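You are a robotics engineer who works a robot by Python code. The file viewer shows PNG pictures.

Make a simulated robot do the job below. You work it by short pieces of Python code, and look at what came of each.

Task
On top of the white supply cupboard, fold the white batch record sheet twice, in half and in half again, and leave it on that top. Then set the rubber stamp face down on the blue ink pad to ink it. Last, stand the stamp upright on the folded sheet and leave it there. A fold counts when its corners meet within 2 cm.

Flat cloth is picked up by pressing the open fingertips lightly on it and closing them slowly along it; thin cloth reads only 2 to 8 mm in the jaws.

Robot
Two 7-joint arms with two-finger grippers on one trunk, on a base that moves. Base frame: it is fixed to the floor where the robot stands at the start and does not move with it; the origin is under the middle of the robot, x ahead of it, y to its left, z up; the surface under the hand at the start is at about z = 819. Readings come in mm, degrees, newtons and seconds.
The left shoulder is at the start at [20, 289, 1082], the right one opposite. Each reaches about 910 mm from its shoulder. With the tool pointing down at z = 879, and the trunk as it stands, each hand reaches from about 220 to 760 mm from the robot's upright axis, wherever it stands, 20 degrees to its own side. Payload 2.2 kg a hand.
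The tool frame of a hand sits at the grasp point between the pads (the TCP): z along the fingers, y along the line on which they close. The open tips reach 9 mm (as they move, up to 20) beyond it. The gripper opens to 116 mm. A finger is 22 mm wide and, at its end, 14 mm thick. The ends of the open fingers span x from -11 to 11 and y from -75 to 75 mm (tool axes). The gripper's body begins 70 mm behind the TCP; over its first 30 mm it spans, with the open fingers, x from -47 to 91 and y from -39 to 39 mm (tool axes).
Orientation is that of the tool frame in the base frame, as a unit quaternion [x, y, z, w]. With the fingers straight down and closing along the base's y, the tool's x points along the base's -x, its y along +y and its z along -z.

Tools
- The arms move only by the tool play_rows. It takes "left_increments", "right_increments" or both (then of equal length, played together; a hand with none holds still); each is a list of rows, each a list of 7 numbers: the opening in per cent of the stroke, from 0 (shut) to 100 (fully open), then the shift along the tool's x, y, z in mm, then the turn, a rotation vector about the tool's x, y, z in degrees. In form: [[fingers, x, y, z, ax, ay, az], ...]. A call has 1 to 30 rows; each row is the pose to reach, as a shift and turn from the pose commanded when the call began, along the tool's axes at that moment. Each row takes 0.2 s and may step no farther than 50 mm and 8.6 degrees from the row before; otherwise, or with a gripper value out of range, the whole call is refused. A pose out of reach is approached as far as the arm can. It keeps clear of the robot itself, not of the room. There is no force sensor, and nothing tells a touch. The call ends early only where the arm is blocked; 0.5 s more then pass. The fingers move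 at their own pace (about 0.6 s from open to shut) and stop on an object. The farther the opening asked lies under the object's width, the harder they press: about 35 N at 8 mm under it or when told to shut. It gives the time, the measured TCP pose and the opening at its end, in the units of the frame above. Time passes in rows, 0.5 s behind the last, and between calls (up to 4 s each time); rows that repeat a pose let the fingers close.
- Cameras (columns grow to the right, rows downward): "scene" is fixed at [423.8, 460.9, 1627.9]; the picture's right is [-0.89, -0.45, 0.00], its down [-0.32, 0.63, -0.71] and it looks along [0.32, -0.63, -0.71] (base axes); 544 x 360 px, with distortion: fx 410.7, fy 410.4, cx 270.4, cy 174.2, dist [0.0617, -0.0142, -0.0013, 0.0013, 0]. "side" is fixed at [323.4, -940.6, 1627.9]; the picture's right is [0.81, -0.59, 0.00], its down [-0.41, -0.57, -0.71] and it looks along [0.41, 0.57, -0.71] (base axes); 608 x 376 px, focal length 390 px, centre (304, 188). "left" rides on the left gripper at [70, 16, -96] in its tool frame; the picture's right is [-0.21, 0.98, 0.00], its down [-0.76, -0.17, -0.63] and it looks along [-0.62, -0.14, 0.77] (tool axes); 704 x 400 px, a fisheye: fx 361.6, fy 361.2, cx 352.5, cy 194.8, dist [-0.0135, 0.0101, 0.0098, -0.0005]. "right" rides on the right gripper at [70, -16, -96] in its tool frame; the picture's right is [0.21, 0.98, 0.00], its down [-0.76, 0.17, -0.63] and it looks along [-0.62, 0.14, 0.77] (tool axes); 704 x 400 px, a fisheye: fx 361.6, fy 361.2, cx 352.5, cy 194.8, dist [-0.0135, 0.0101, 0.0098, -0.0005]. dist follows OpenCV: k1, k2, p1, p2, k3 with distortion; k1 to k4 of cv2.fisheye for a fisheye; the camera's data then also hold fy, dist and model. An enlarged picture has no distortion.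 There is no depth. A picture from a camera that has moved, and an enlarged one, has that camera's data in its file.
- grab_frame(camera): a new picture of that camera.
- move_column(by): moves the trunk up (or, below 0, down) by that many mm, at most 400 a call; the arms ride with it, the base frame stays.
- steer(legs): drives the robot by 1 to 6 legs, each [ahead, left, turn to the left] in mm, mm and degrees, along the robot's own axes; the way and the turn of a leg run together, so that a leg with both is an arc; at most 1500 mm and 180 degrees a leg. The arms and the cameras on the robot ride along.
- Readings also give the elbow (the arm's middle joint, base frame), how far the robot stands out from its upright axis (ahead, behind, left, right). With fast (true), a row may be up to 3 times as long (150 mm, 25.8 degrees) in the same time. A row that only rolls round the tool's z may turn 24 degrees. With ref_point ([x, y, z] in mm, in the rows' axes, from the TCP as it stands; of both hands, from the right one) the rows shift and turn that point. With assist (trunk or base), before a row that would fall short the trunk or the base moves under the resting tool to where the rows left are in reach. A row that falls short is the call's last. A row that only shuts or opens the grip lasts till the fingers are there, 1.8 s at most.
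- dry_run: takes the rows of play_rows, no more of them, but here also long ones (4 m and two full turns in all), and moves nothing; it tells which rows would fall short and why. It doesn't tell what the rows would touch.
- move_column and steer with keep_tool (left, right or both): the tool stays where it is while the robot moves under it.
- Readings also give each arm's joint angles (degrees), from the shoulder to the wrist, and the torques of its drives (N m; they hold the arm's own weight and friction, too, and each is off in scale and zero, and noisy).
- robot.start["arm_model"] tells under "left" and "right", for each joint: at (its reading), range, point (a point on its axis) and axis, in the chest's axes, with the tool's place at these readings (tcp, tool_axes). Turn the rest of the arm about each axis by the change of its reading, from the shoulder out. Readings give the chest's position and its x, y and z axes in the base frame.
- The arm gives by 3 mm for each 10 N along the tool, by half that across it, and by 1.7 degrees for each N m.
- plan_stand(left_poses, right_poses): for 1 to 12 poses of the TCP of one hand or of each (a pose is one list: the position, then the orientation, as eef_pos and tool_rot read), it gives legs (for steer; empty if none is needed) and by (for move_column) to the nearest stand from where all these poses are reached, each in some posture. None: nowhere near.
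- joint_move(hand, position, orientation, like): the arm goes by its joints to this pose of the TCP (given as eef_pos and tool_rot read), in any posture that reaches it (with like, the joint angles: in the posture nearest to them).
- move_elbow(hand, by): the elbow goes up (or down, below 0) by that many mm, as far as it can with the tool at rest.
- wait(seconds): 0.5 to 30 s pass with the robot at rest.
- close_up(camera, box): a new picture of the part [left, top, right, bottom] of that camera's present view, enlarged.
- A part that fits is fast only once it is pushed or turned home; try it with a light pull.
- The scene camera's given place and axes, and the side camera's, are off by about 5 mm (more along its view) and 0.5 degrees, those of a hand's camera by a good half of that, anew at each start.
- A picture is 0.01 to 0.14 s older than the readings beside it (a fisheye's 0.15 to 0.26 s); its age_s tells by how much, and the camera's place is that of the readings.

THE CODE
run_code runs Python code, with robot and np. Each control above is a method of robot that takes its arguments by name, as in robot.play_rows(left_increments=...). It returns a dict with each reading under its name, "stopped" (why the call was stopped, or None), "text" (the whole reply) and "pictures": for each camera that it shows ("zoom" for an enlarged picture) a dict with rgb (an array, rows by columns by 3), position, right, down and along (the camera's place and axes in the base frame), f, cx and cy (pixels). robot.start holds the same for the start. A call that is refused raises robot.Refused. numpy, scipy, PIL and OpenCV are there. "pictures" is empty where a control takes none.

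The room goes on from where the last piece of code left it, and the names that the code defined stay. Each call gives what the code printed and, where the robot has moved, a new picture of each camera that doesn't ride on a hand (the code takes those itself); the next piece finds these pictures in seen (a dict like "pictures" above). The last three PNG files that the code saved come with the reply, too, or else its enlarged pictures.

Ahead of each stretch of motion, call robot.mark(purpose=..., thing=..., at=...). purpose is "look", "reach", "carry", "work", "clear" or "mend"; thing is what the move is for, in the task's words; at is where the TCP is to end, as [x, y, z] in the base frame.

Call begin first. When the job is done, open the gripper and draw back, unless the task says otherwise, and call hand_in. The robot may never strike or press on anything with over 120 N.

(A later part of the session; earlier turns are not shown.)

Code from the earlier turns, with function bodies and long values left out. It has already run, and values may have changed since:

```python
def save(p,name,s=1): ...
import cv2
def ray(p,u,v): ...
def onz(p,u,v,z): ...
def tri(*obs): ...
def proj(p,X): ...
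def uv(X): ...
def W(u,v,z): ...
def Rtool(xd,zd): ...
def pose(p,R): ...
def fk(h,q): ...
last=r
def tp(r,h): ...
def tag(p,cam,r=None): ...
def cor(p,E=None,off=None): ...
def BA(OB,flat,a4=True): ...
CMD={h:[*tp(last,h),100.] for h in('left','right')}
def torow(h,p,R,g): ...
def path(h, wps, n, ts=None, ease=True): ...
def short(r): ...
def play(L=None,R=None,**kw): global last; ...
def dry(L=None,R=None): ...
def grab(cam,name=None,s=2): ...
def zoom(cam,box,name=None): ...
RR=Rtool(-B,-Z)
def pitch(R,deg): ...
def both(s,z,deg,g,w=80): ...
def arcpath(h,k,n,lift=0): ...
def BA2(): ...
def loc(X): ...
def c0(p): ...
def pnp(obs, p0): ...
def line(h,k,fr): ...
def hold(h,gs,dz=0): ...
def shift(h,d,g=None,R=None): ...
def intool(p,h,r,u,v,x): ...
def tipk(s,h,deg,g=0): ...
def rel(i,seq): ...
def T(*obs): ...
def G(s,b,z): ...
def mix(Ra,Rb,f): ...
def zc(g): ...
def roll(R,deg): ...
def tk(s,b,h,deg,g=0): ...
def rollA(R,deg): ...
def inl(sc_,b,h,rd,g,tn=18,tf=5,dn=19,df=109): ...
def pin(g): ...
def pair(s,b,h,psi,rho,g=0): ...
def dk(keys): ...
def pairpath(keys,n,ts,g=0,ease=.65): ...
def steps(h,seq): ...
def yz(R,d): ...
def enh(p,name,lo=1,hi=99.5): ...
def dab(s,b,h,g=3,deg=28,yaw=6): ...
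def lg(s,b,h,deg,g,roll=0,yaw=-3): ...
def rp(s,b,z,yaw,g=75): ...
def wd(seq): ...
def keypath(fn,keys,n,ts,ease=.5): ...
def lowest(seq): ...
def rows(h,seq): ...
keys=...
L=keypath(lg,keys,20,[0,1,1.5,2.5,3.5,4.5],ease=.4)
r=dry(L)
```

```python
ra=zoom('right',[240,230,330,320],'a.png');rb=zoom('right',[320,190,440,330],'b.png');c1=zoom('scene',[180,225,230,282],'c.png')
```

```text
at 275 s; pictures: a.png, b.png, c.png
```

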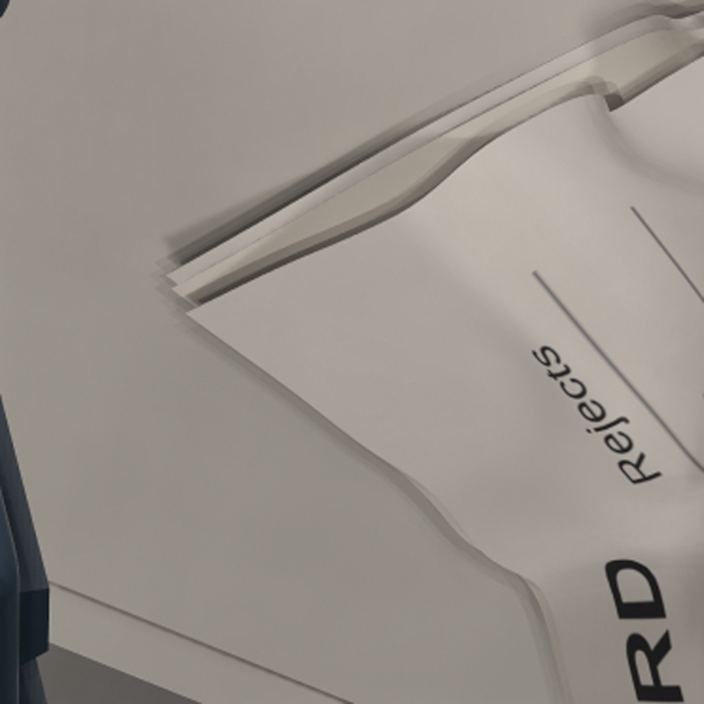

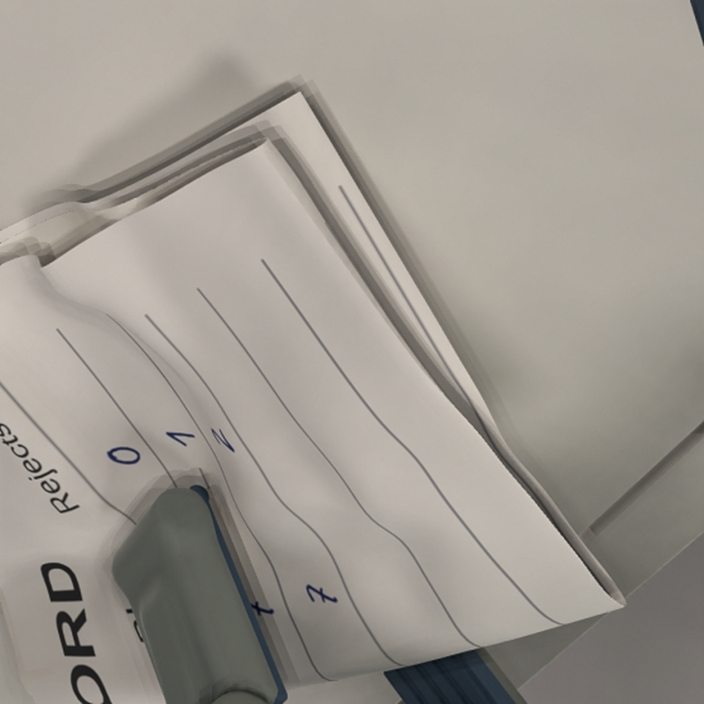

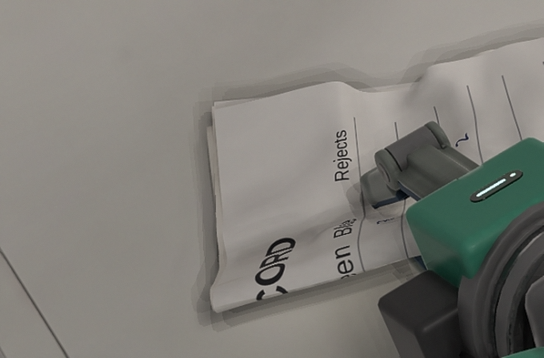

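```python
seqL=[(-135,17,18,55,10),(-135,17,21,55,20),(-136,17,23,55,24),(-143,17,26,55,24),(-156,18,33,55,24),(-170,19,43,55,24),(-184,20,56,55,24),(-191,21,68,55,24)]
L=[lg(*s,180,-4) for s in seqL]
r=dry(L)
if 'every row' in r['text']:
    robot.mark(purpose='clear',thing='batch record sheet',at=[float(x) for x in L[-1][0]])
    play(L);print(uv(last['left_elbow']))
    l4=grab('left','a.png');r4=grab('right','b.png');c1=zoom('scene',[180,215,270,290],'c.png')
```

```text
every row is in reach
left [695.8  66.9 899.9] err [0.24 0.37 2.  ] rot err [-0.21  0.06 -0.15] gap 25.9 q [91.6, 36.4, 76.9, 139.4, 26.1, 85.7, 8.2] tq [19.97, 0.96, 9.91, 1.69, -0.75, 0.15, 0.07]
right [ 719.9 -171.8  942.4] err [-0.54  2.38  2.4 ] rot err [ 0.22 -0.09  0.14] gap 68.2 q [119.5, 21.2, 62.5, 96.5, -73.2, -68.6, -21.9] tq [27.14, 0.85, 8.49, -4.54, -0.29, 0.08, -0.06]
stopped None clock 281.9 chest [231.6, 69.6, 1074.7]
[ 409.42  692.78 1075.9 ]
at 282 s; pictures: scene, side, a.png, b.png, c.png
```

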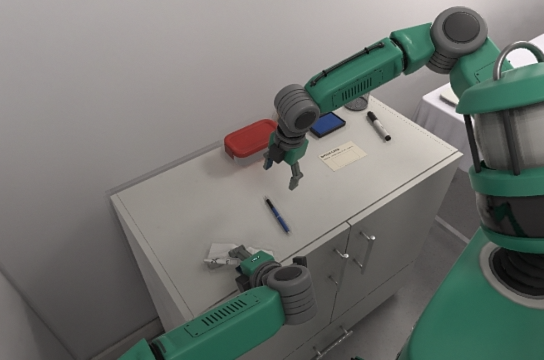

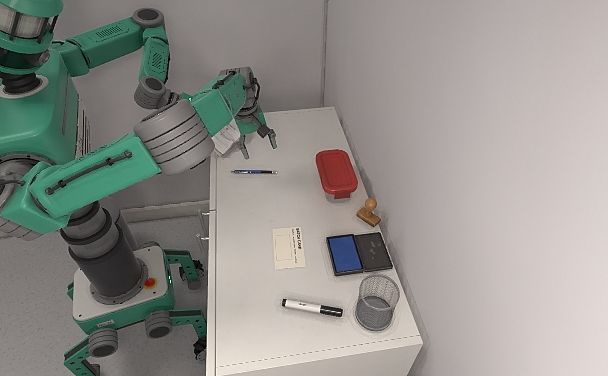

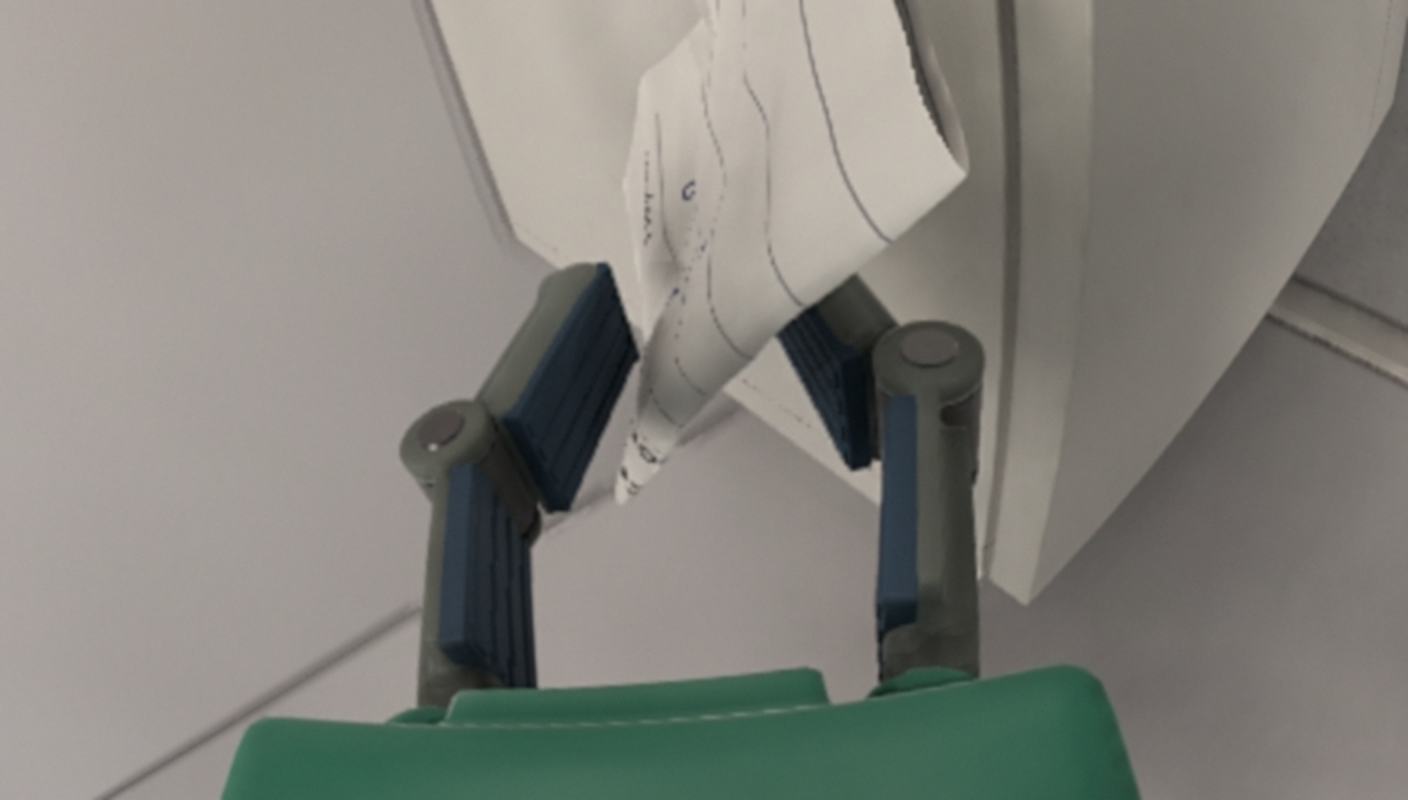

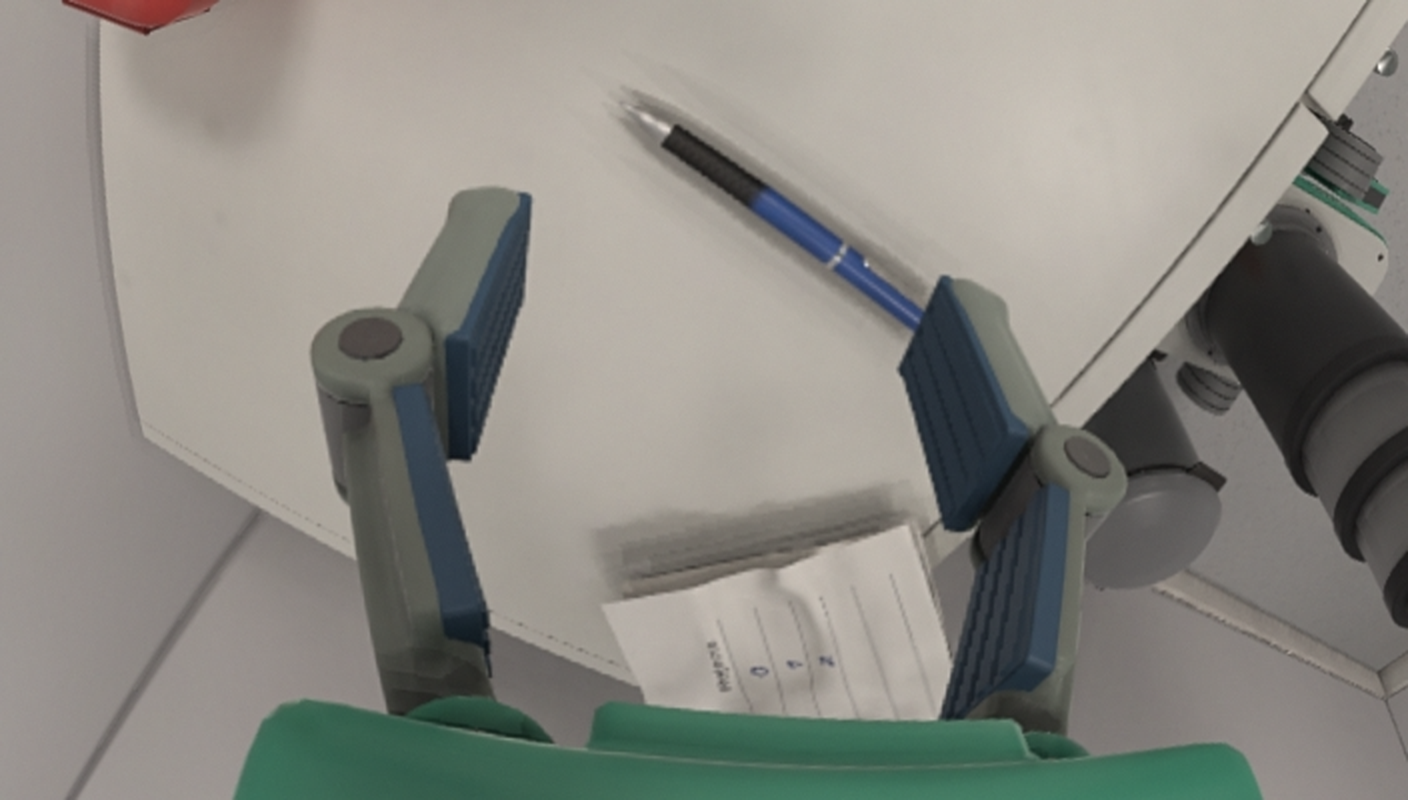

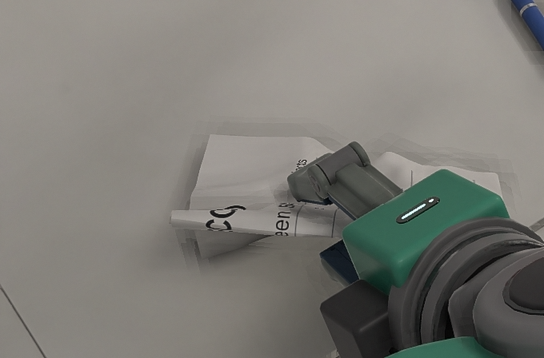

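```python
s2=zoom('side',[195,105,275,170],'a.png');ra=zoom('right',[280,220,500,370],'b.png');c1=zoom('scene',[195,230,295,305],'c.png')
print(loc(tp(last,'left')[0]))
```

```text
[-206.45   22.53  899.9 ]
at 282 s; pictures: a.png, b.png, c.png
```

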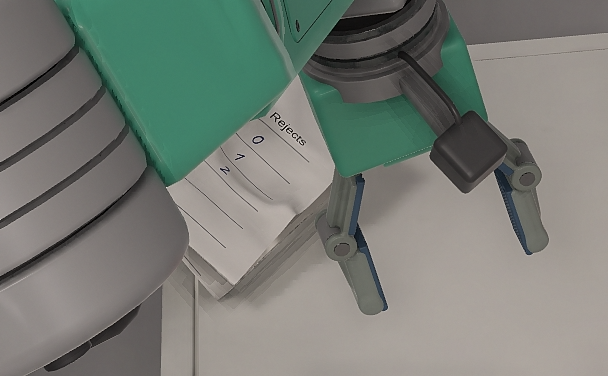

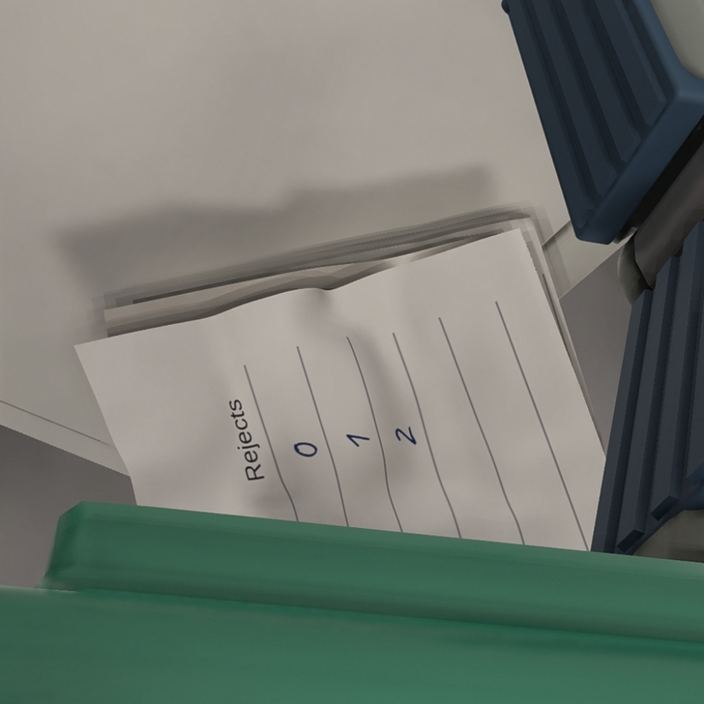

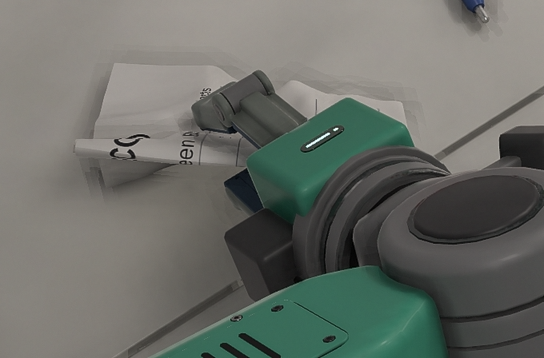

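```python
print('tube',T((ra,521,228),(s2,235,283)),'free',T((ra,75,346),(c1,114,64)),'foldL',T((l4,622/2,503/2),(c1,76,146)))
robot.mark(purpose='mend',thing='batch record sheet',at=[float(x) for x in lg(-105,35,16,55,0,180,-4)[0]])
L=[lg(-189,21,66,55,14,180,-4),lg(-187,21,64,55,4,180,-4),lg(-186,21,63,55,0,180,-4)]
L+=[L[-1]]
play(L)
l4=grab('left','a.png');c1=zoom('scene',[195,230,295,305],'b.png');ra=zoom('right',[280,220,500,370],'c.png')
```

```text
tube (array([-195.59,  -72.54,  836.16]), [0.7, 0.7]) free (array([-99.91,  23.41, 855.26]), [0.1, 0.1]) foldL (array([-160.99,   77.6 ,  910.53]), [0.3, 0.3])
left [700.4  66.  893.6] err [0.24 1.42 0.7 ] rot err [-0.07 -0.16 -0.14] gap 1.1 q [91.2, 36.1, 76.1, 138.3, 25.0, 85.1, 8.0] tq [19.26, 1.39, 10.2, 0.79, -0.67, 0.16, 0.13]
right [ 719.7 -171.8  942.6] err [-0.74  2.38  2.6 ] rot err [ 0.22 -0.09  0.14] gap 68.2 q [119.5, 21.2, 62.5, 96.5, -73.2, -68.6, -21.9] tq [26.79, 1.59, 8.75, -5.15, -0.3, 0.09, -0.04]
stopped None clock 283.2 chest [231.3, 69.7, 1074.7]
at 285 s; pictures: scene, side, a.png, b.png, c.png
```

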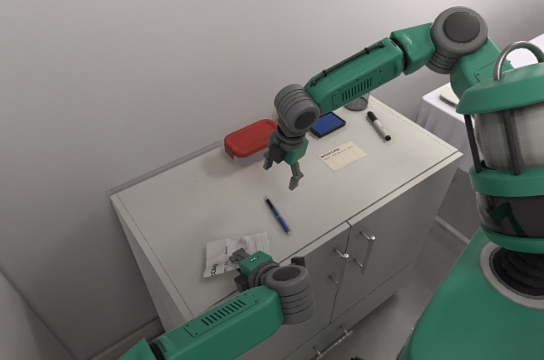

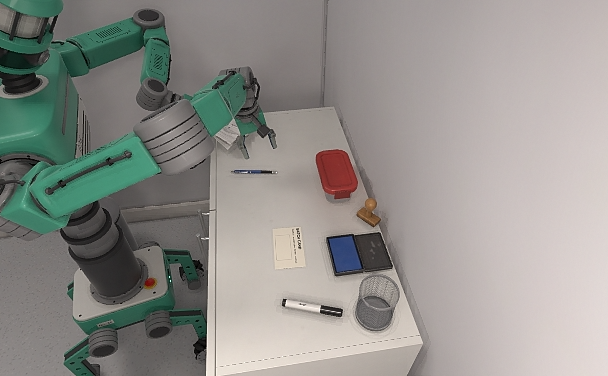

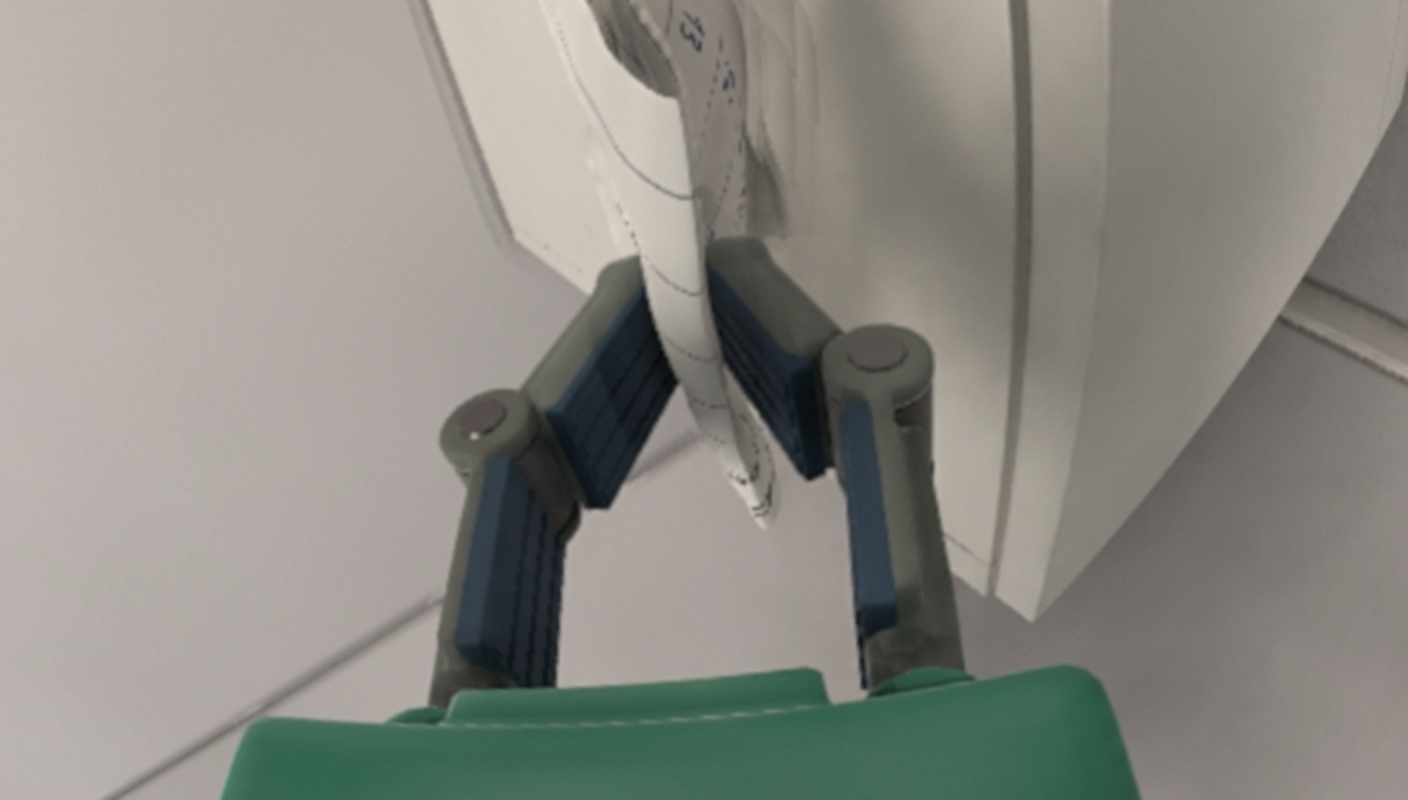

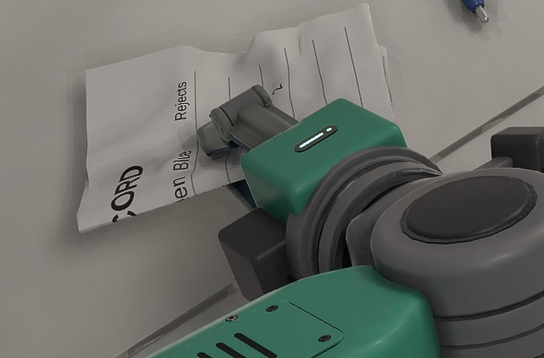

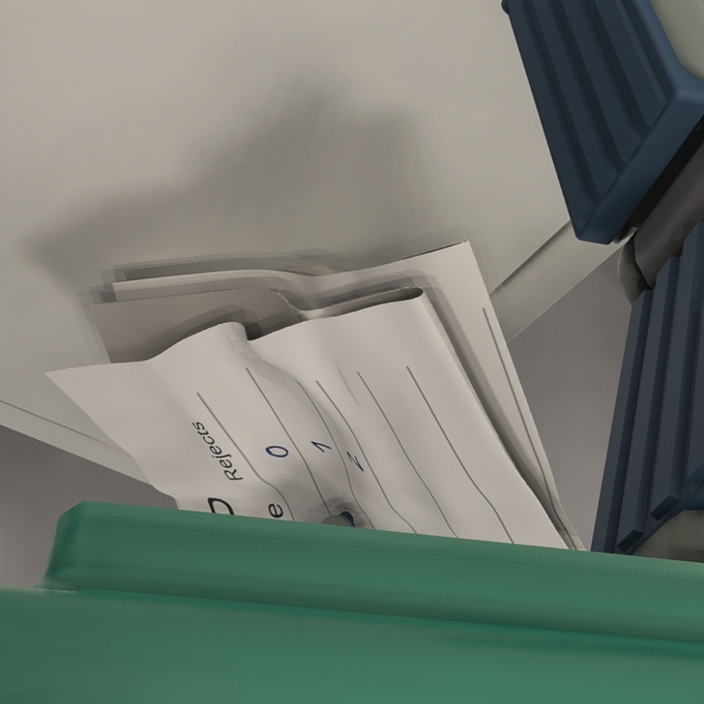

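```python
keys=[(-186,21,63,55),(-160,25,90,70),(-85,35,96,85),(-25,42,82,88),(-32,42,61,86),(-64,38,43,80),(-90,35,28,68),(-105,33,15,55)]
L=keypath(lambda *k:lg(*k,0,180,-4),keys,28,[0,1,2.1,3.2,3.9,4.9,5.9,6.9],ease=.35)
print(steps('left',L),lowest(L))
r=dry(L)
if 'every row' in r['text']:
    play(L);print(uv(last['left_elbow']))
    l4=grab('left','a.png');r4=grab('right','b.png');c1=zoom('scene',[175,205,275,285],'c.png')
```

```text
(np.float64(20.7), np.float64(4.2)) [119, 67, 70, 72, 73, 72, 70, 68, 65, 62, 58, 52, 46, 39, 31, 26, 23, 20, 18, 15, 14, 13, 13, 12, 12, 12, 12, 12]
every row is in reach
left [779.9  44.8 847.8] err [0.45 0.66 2.9 ] rot err [0.04 0.03 0.08] gap 1.1 q [90.4, 34.3, 70.4, 122.4, 21.4, 70.5, 6.8] tq [21.67, 0.46, 10.5, 0.69, -0.65, 0.2, 0.03]
right [ 719.7 -171.8  942.3] err [-0.74  2.38  2.3 ] rot err [ 0.22 -0.09  0.14] gap 68.2 q [119.3, 21.2, 62.4, 96.6, -73.4, -68.3, -21.8] tq [27.25, 2.09, 8.79, -4.72, -0.25, 0.01, -0.08]
stopped None clock 295.8 chest [231.1, 69.2, 1075.8]
[ 420.07  686.44 1069.5 ]
at 298 s; pictures: scene, side, a.png, b.png, c.png
```

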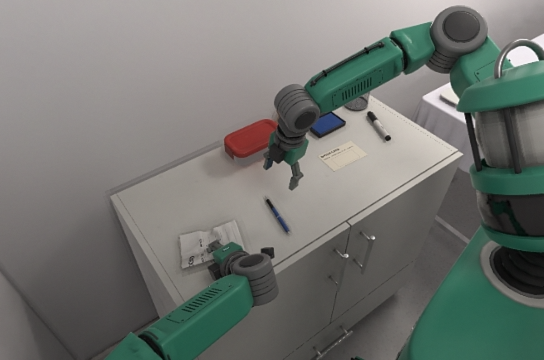

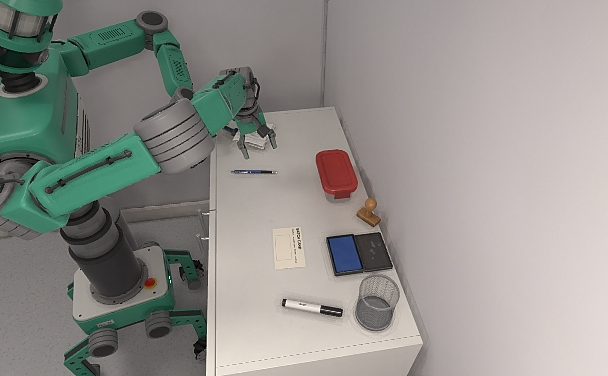

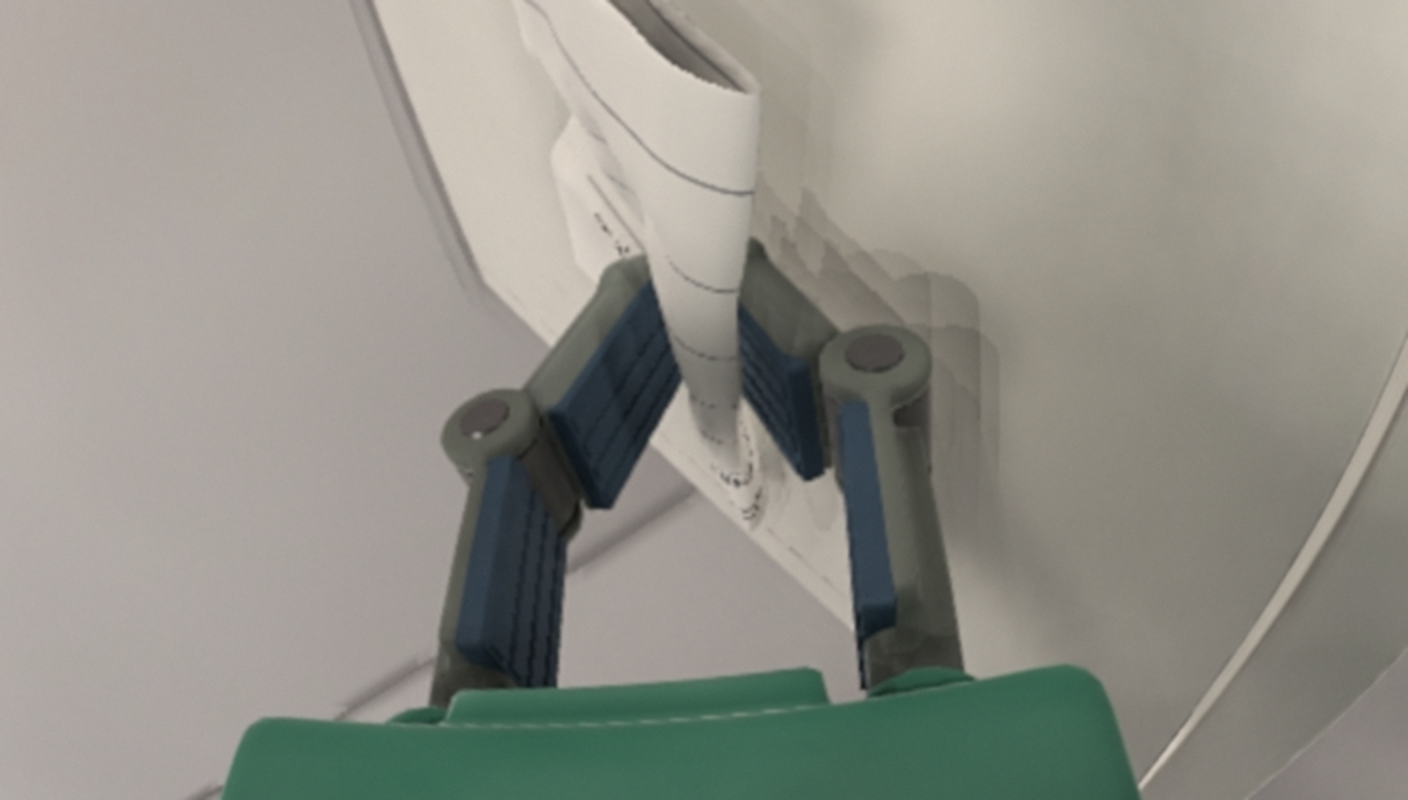

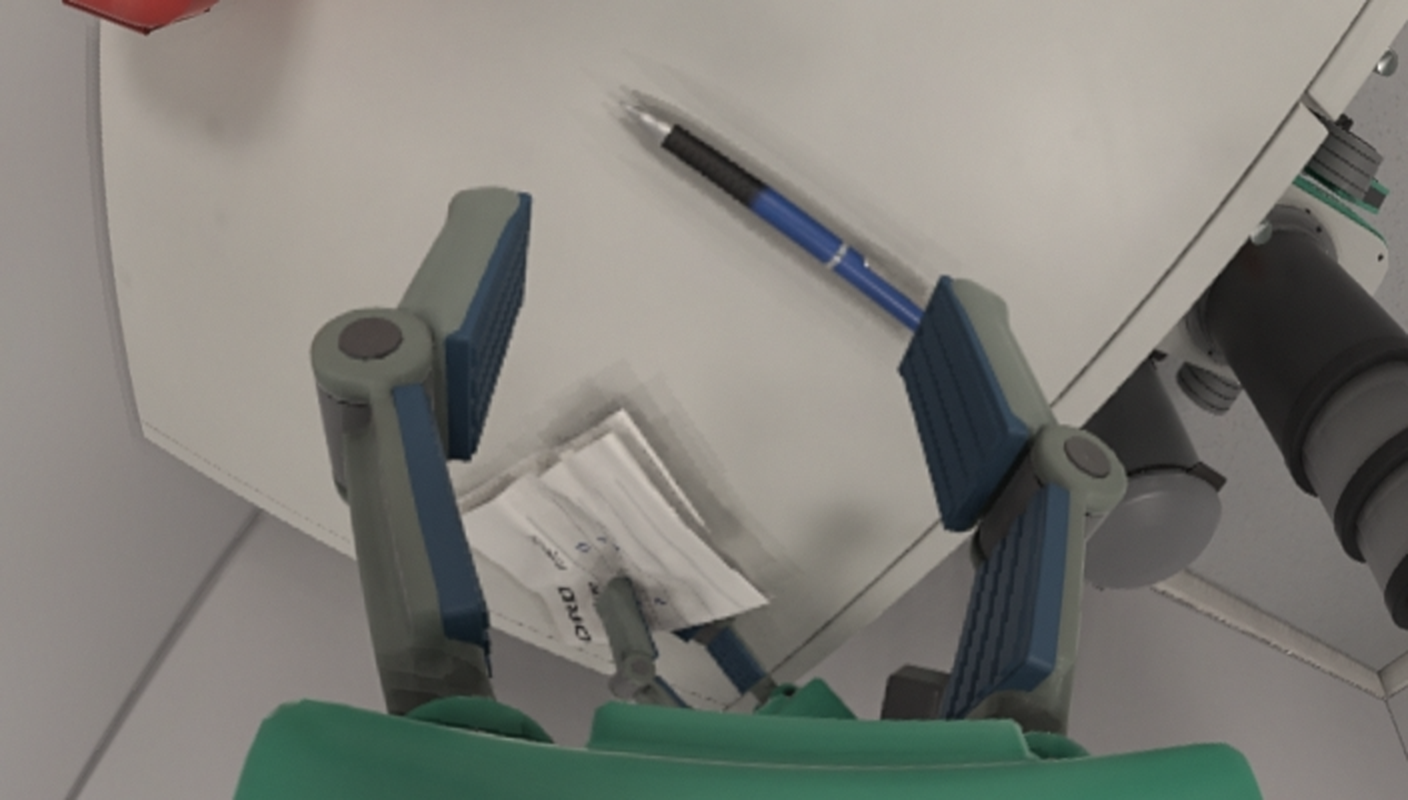

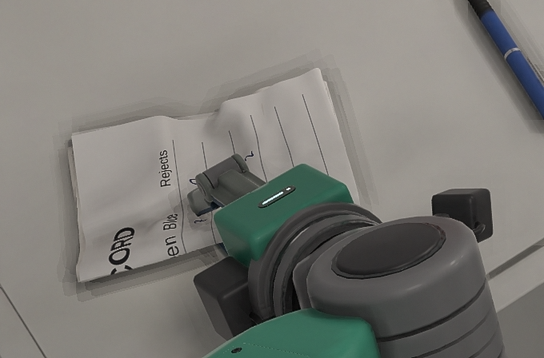

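```python
c2=zoom('scene',[165,215,235,275]);im=np.asarray(c2['rgb']);print(c2['f'],im.shape)
save(c2,'a.png')
q=dict(rgb=cv2.resize(im[80:260,90:230],None,fx=5,fy=5,interpolation=cv2.INTER_CUBIC));enh(q,'b.png',0.5,99.5)
print('tube up',T((r4,606/2,422/2),(c1,320,68)),'tube low',loc(onz(c0(r4),623/2,408/2,825)))
print('free',loc(onz(c0(c1),73,134,828)))
print('foldR',T((r4,770/2,602/2),(l4,757/2,93/2)),'foldL',T((c1,77,283),(l4,750/2,525/2)))
```

```text
2459.5 (358, 544, 3)
tube up (array([-71.88, -65.45, 839.04]), [2.2, 2.2]) tube low [-77.44 -63.92 825.  ]
free [-13.21  58.43 828.  ]
foldR (array([-161.75,  -17.52,  853.49]), [1.2, 1.2]) foldL (array([-94.33, 104.49, 834.01]), [3.4, 3.4])
at 302 s; pictures: a.png, b.png
```

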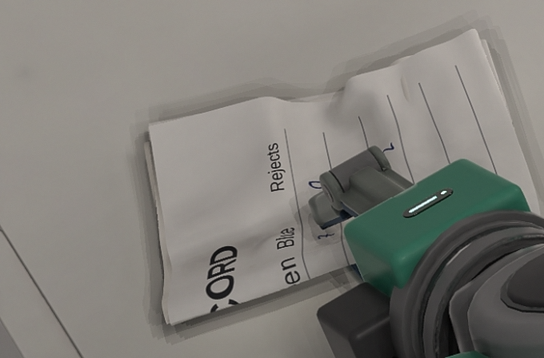

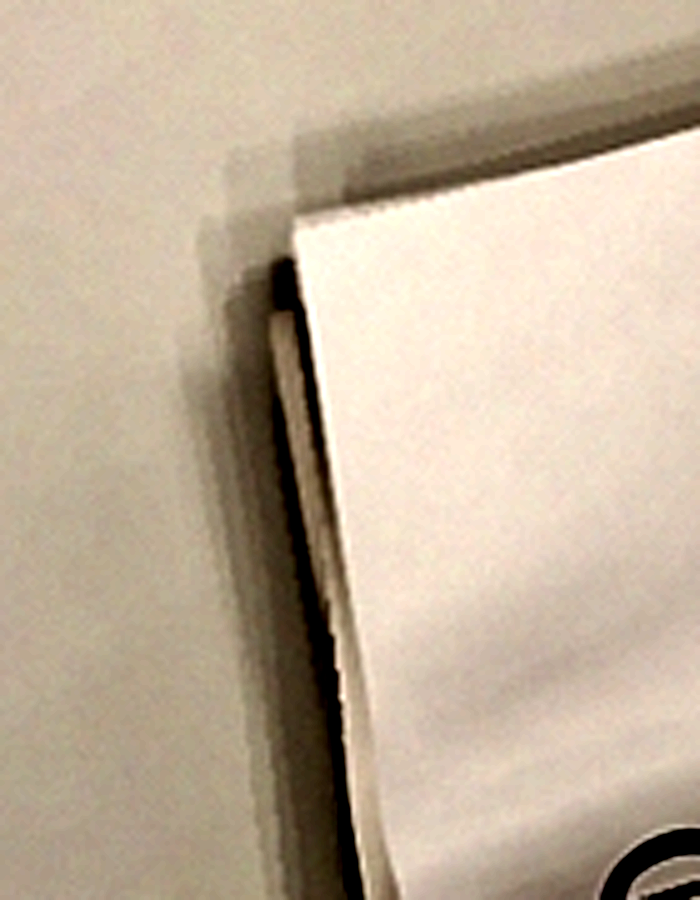

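```python
Rq=yz(pitch(RR,3),8)
R=path('right',[(G(-72,-70,925),Rq,20),(G(-64,2,875),Rq,6),(G(-64,5,839),Rq,6)],12,np.array([1,1.8,2.6]))
seqL=[(-105,33,17,55,10),(-105,33,21,55,20),(-106,33,23,55,24),(-113,34,25,55,24),(-128,36,29,55,24),(-146,40,35,55,24),(-164,44,45,55,24),(-178,48,58,56,24),(-184,50,68,57,24)]
L=[tuple(CMD['left'])]*len(R)+[lg(*s,180,-4) for s in seqL];R=R+[R[-1]]*len(seqL)
r=dry(L,R)
if 'every row' in r['text']:
    robot.mark(purpose='mend',thing='batch record sheet',at=[float(x) for x in R[-1][0]])
    play(None,R[:12])
    robot.mark(purpose='clear',thing='batch record sheet',at=[float(x) for x in L[-1][0]])
    play(L[12:]);print(uv(last['left_elbow']))
    l4=grab('left','a.png');r4=grab('right','b.png');c1=zoom('scene',[165,205,265,285],'c.png')
```

```text
every row is in reach
left [778.4  44.5 846.7] err [-1.05  0.36  1.8 ] rot err [-0.05  0.09  0.09] gap 1.9 q [91.1, 34.2, 70.8, 122.7, 22.4, 70.8, 6.5] tq [23.14, 2.32, 11.04, 0.71, -0.92, 0.29, 0.05]
right [819.5  -2.  842.2] err [-0.72  2.64  3.2 ] rot err [ 0.37 -0.16  0.01] gap 4.7 q [100.3, -13.0, 63.2, 48.1, -64.9, -73.9, -33.7] tq [28.49, 3.18, 5.11, -3.51, -0.13, -0.01, -0.02]
stopped None clock 309.7 chest [232.3, 71.6, 1070.3]
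left [712.1  89.3 896.9] err [-0.85 -1.39 -0.45] rot err [ 0.07  0.31 -0.01] gap 26.2 q [95.9, 40.6, 72.0, 140.2, 24.0, 81.3, 9.0] tq [19.14, 0.3, 9.49, 0.73, -0.87, 0.27, 0.1]
right [819.5  -2.  841.7] err [-0.72  2.64  2.7 ] rot err [ 0.37 -0.16  0.01] gap 4.7 q [100.3, -13.0, 63.2, 48.1, -64.9, -73.9, -33.8] tq [28.82, 3.65, 5.49, -4.34, -0.09, 0.01, -0.1]
stopped None clock 312.9 chest [232.3, 71.8, 1069.8]
[ 388.23  715.49 1092.2 ]
at 313 s; pictures: scene, side, a.png, b.png, c.png
```

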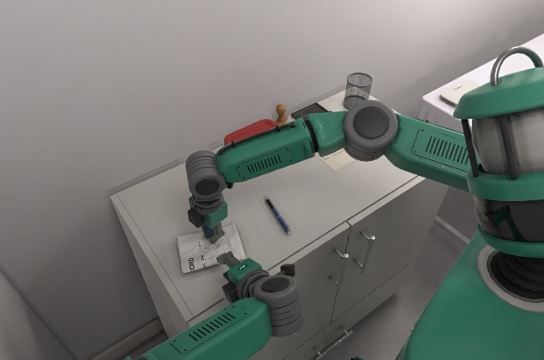

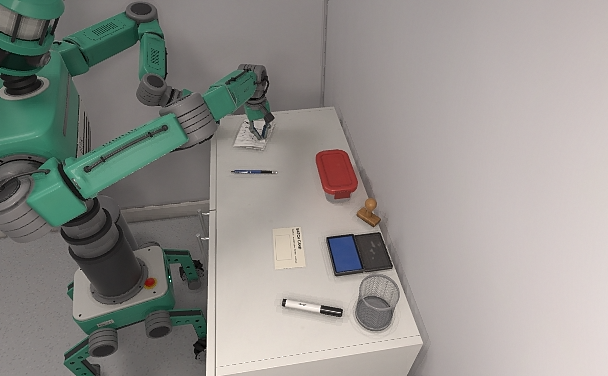

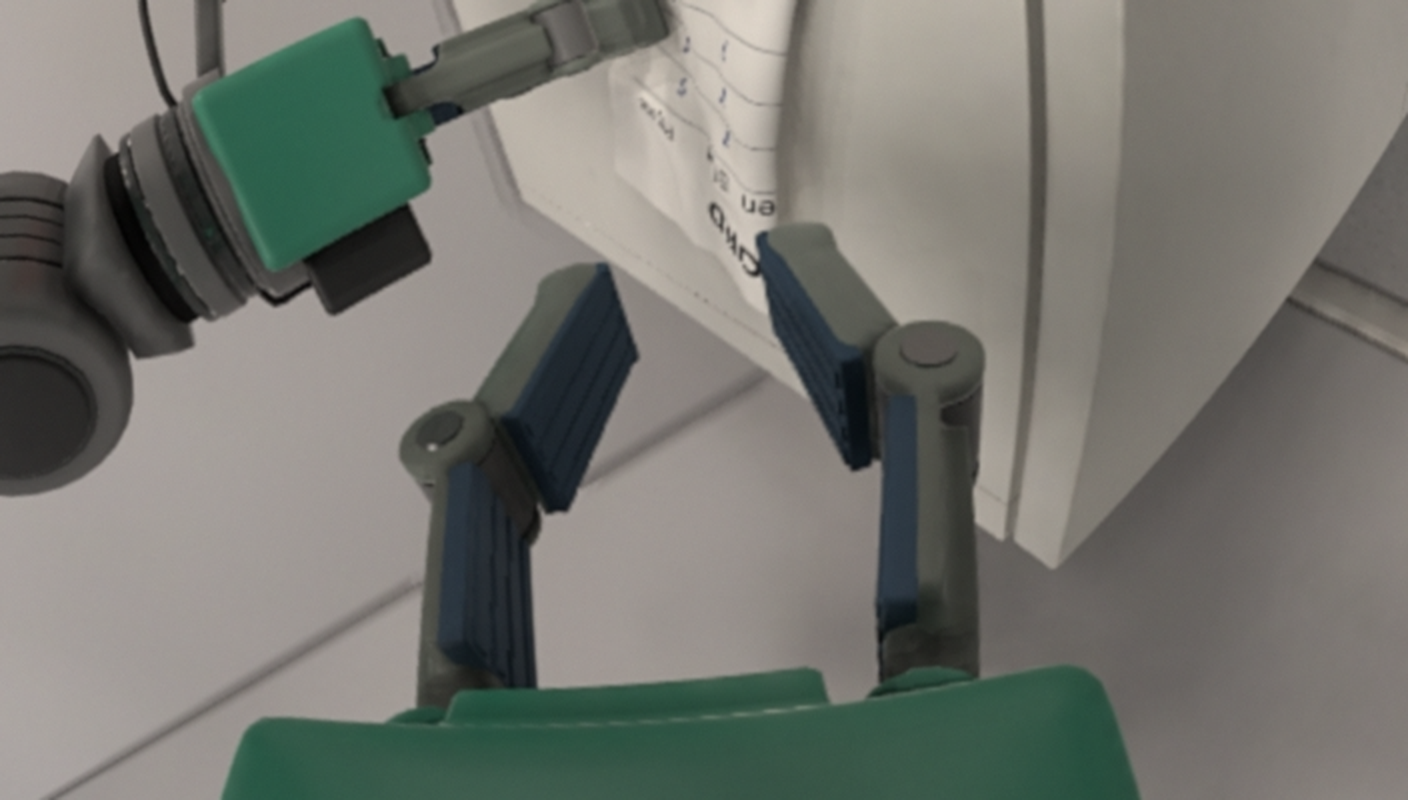

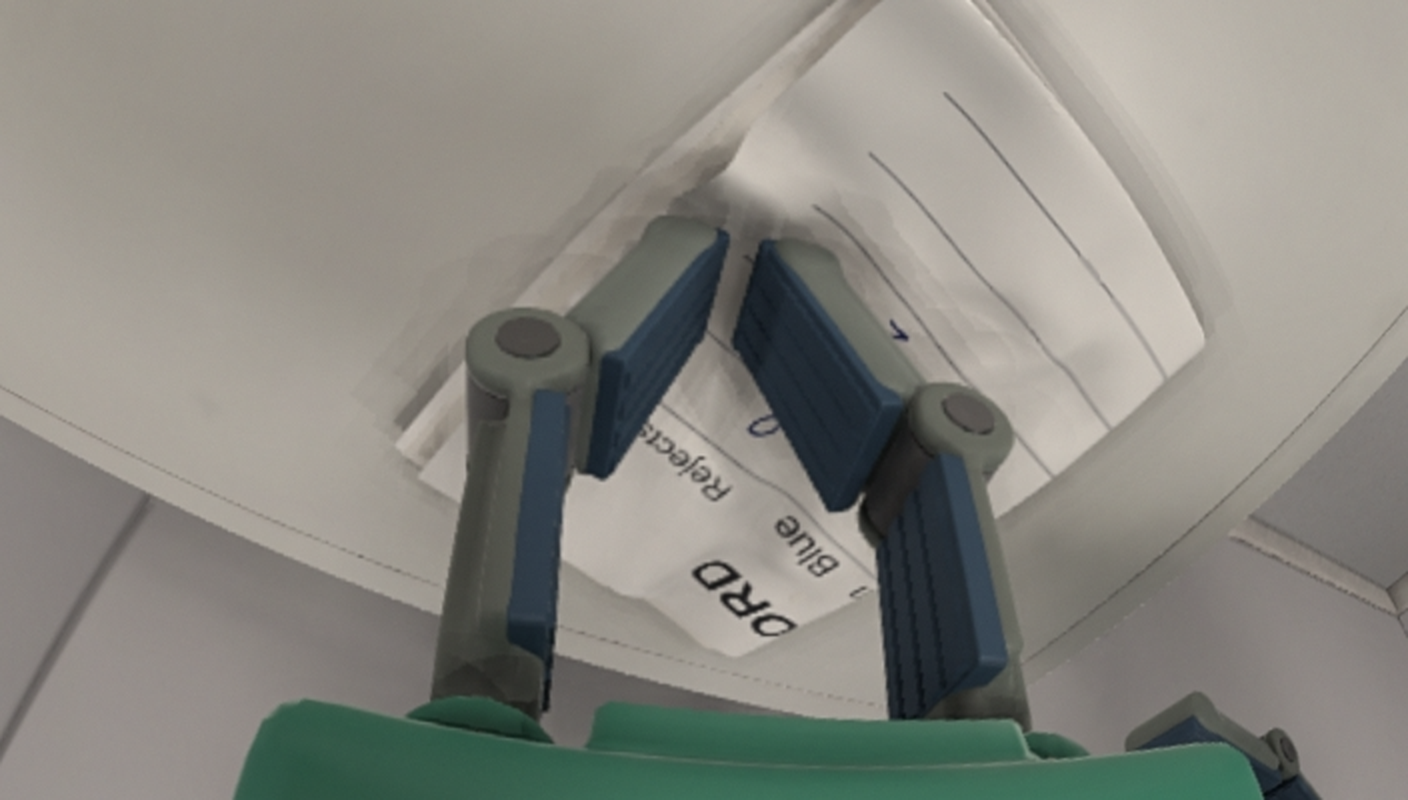

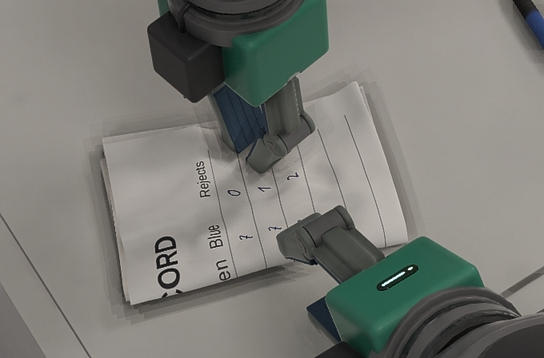

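```python
robot.mark(purpose='clear',thing='batch record sheet',at=[float(x) for x in G(-50,-60,935)])
R=path('right',[(G(-64,4,868),Rq,10),(G(-48,-62,935),Rq,62)],9,np.array([.38,1]))
play(None,R)
r4=grab('right','a.png');c1=zoom('scene',[165,210,260,285],'b.png');s2=zoom('side',[220,105,290,162],'c.png')
```

```text
left [712.4  89.4 897.4] err [-0.55 -1.29  0.05] rot err [ 0.07  0.31 -0.01] gap 26.2 q [95.5, 40.7, 71.7, 140.2, 23.3, 81.2, 9.1] tq [19.84, 0.33, 9.62, 1.45, -0.79, 0.26, 0.05]
right [806.2 -73.3 937.8] err [-2.71 -0.71  2.8 ] rot err [ 0.05 -0.11  0.09] gap 70.8 q [110.4, -1.3, 65.9, 60.4, -62.5, -78.4, -34.6] tq [31.31, 4.28, 6.93, -5.35, -0.18, 0.07, -0.1]
stopped None clock 315.7 chest [231.5, 72.4, 1073.4]
at 316 s; pictures: scene, side, a.png, b.png, c.png
```

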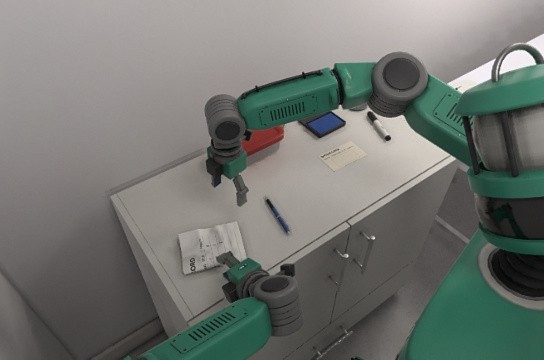

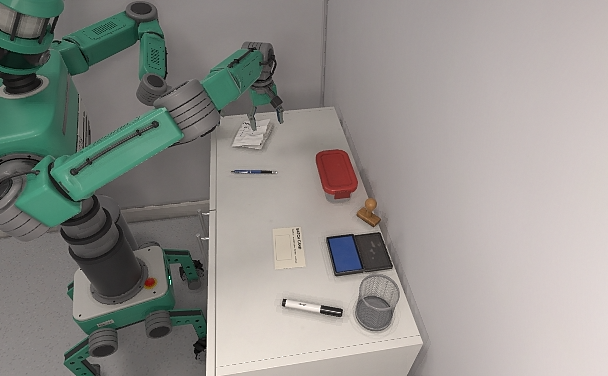

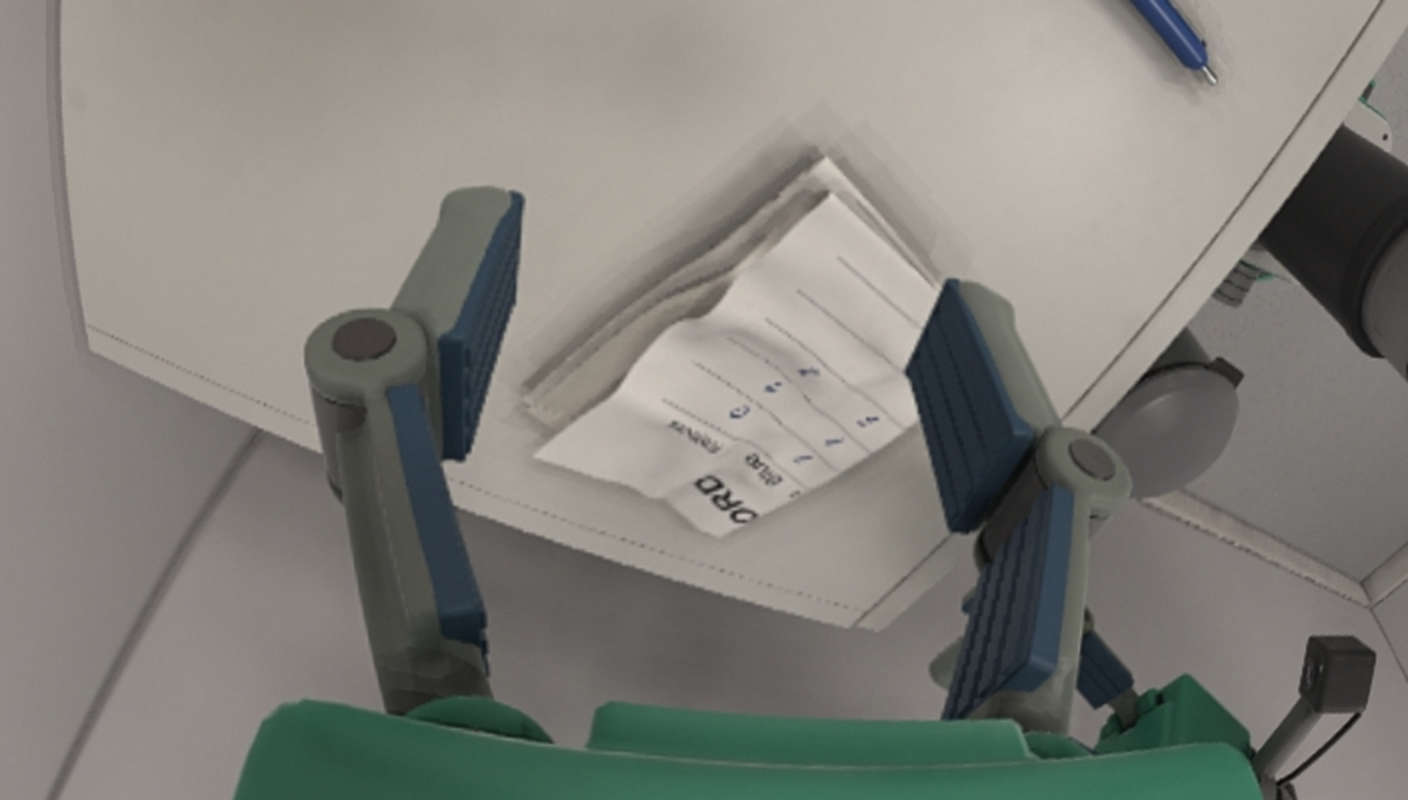

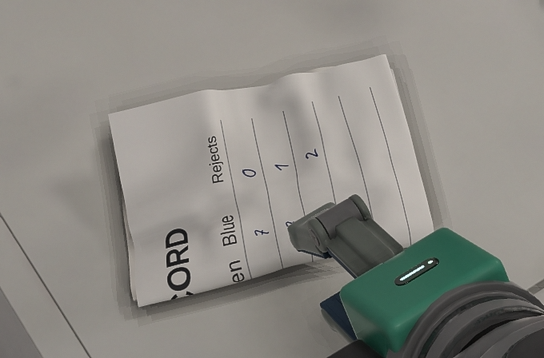

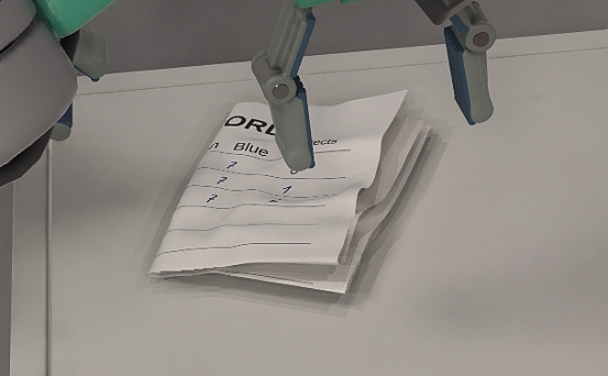

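```python
ra=zoom('right',[240,165,320,245],'a.png');rb=zoom('right',[370,50,460,140],'b.png');s3=zoom('side',[245,112,285,157],'c.png')
```

```text
at 316 s; pictures: a.png, b.png, c.png
```

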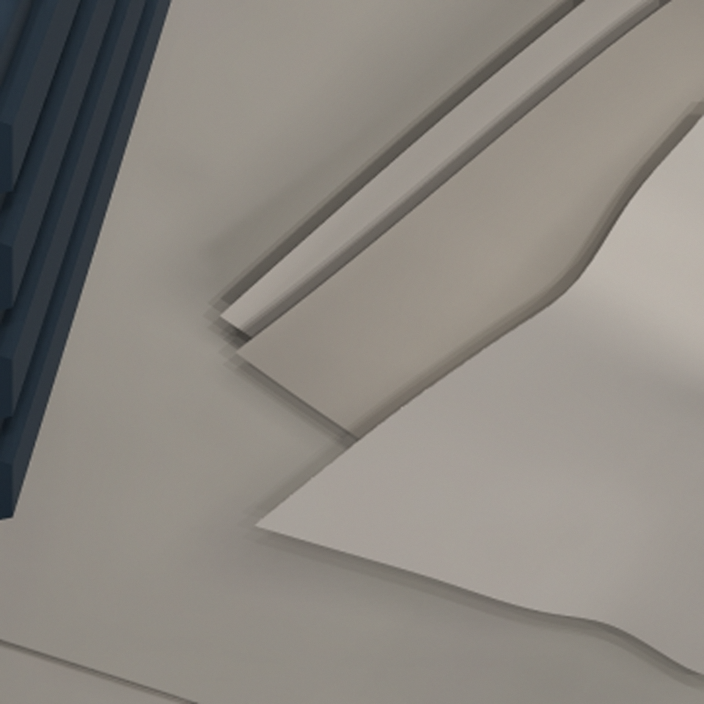

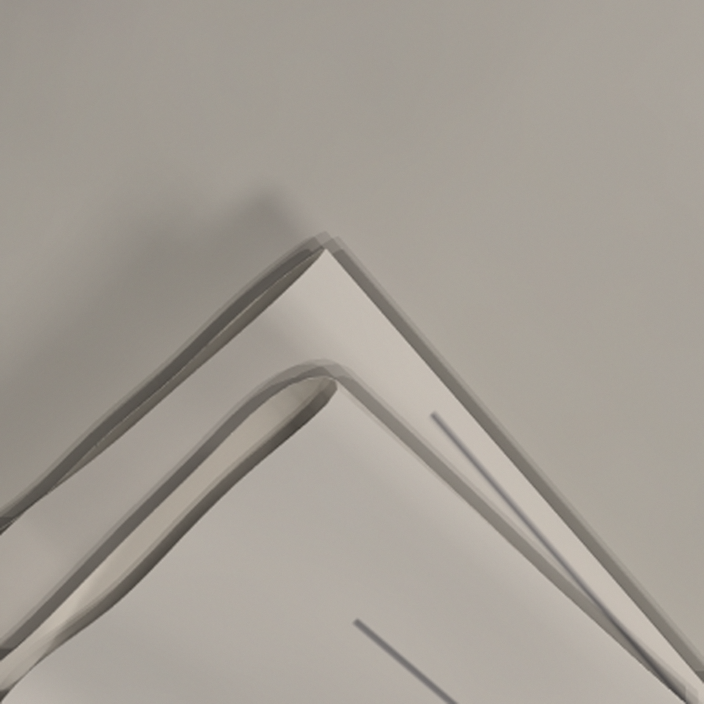

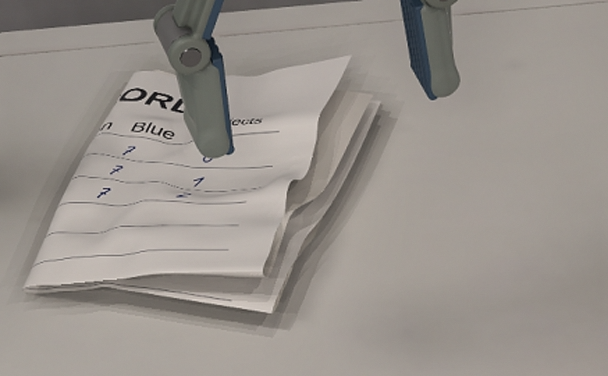

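```python
print('L1',T((ra,254,526),(s3,351,56),(c1,108,113)),T((ra,254,526),(s3,351,56)))
print('L2',T((ra,235,351),(s3,374,95)))
print('L3',T((ra,219,316),(s3,381,102)))
print('tube up',T((rb,337,380),(s3,263,276),(c1,386,54)),T((rb,337,380),(s3,263,276)))
print('tube low',T((rb,326,249),(s3,272,312)))
print('foldR',T((s3,24,289),(c1,436,232)),loc(onz(c0(s3),24,289,825)),'foldL',T((s3,135,71),(c1,137,306),(r4,720/2,537/2)))
```

```text
L1 (array([-22.2 ,  66.6 , 848.65]), [2.0, 2.0, 0.4]) (array([-21.35,  79.21, 838.38]), [1.5, 1.5])
L2 (array([-13.69,  73.58, 821.11]), [1.5, 1.5])
L3 (array([-10.96,  73.07, 817.38]), [1.5, 1.5])
tube up (array([-77.23, -60.64, 843.74]), [3.2, 2.6, 1.4]) (array([-78.  , -56.51, 838.46]), [2.0, 2.0])
tube low (array([-76.23, -60.95, 823.75]), [1.9, 1.9])
foldR (array([-165.83,  -24.88,  822.51]), [0.8, 0.8]) [-166.5   -28.68  825.  ] foldL (array([-108.4 ,  107.82,  825.05]), [1.0, 0.7, 1.2])
at 316 s; pictures: none, as the robot has not moved
```

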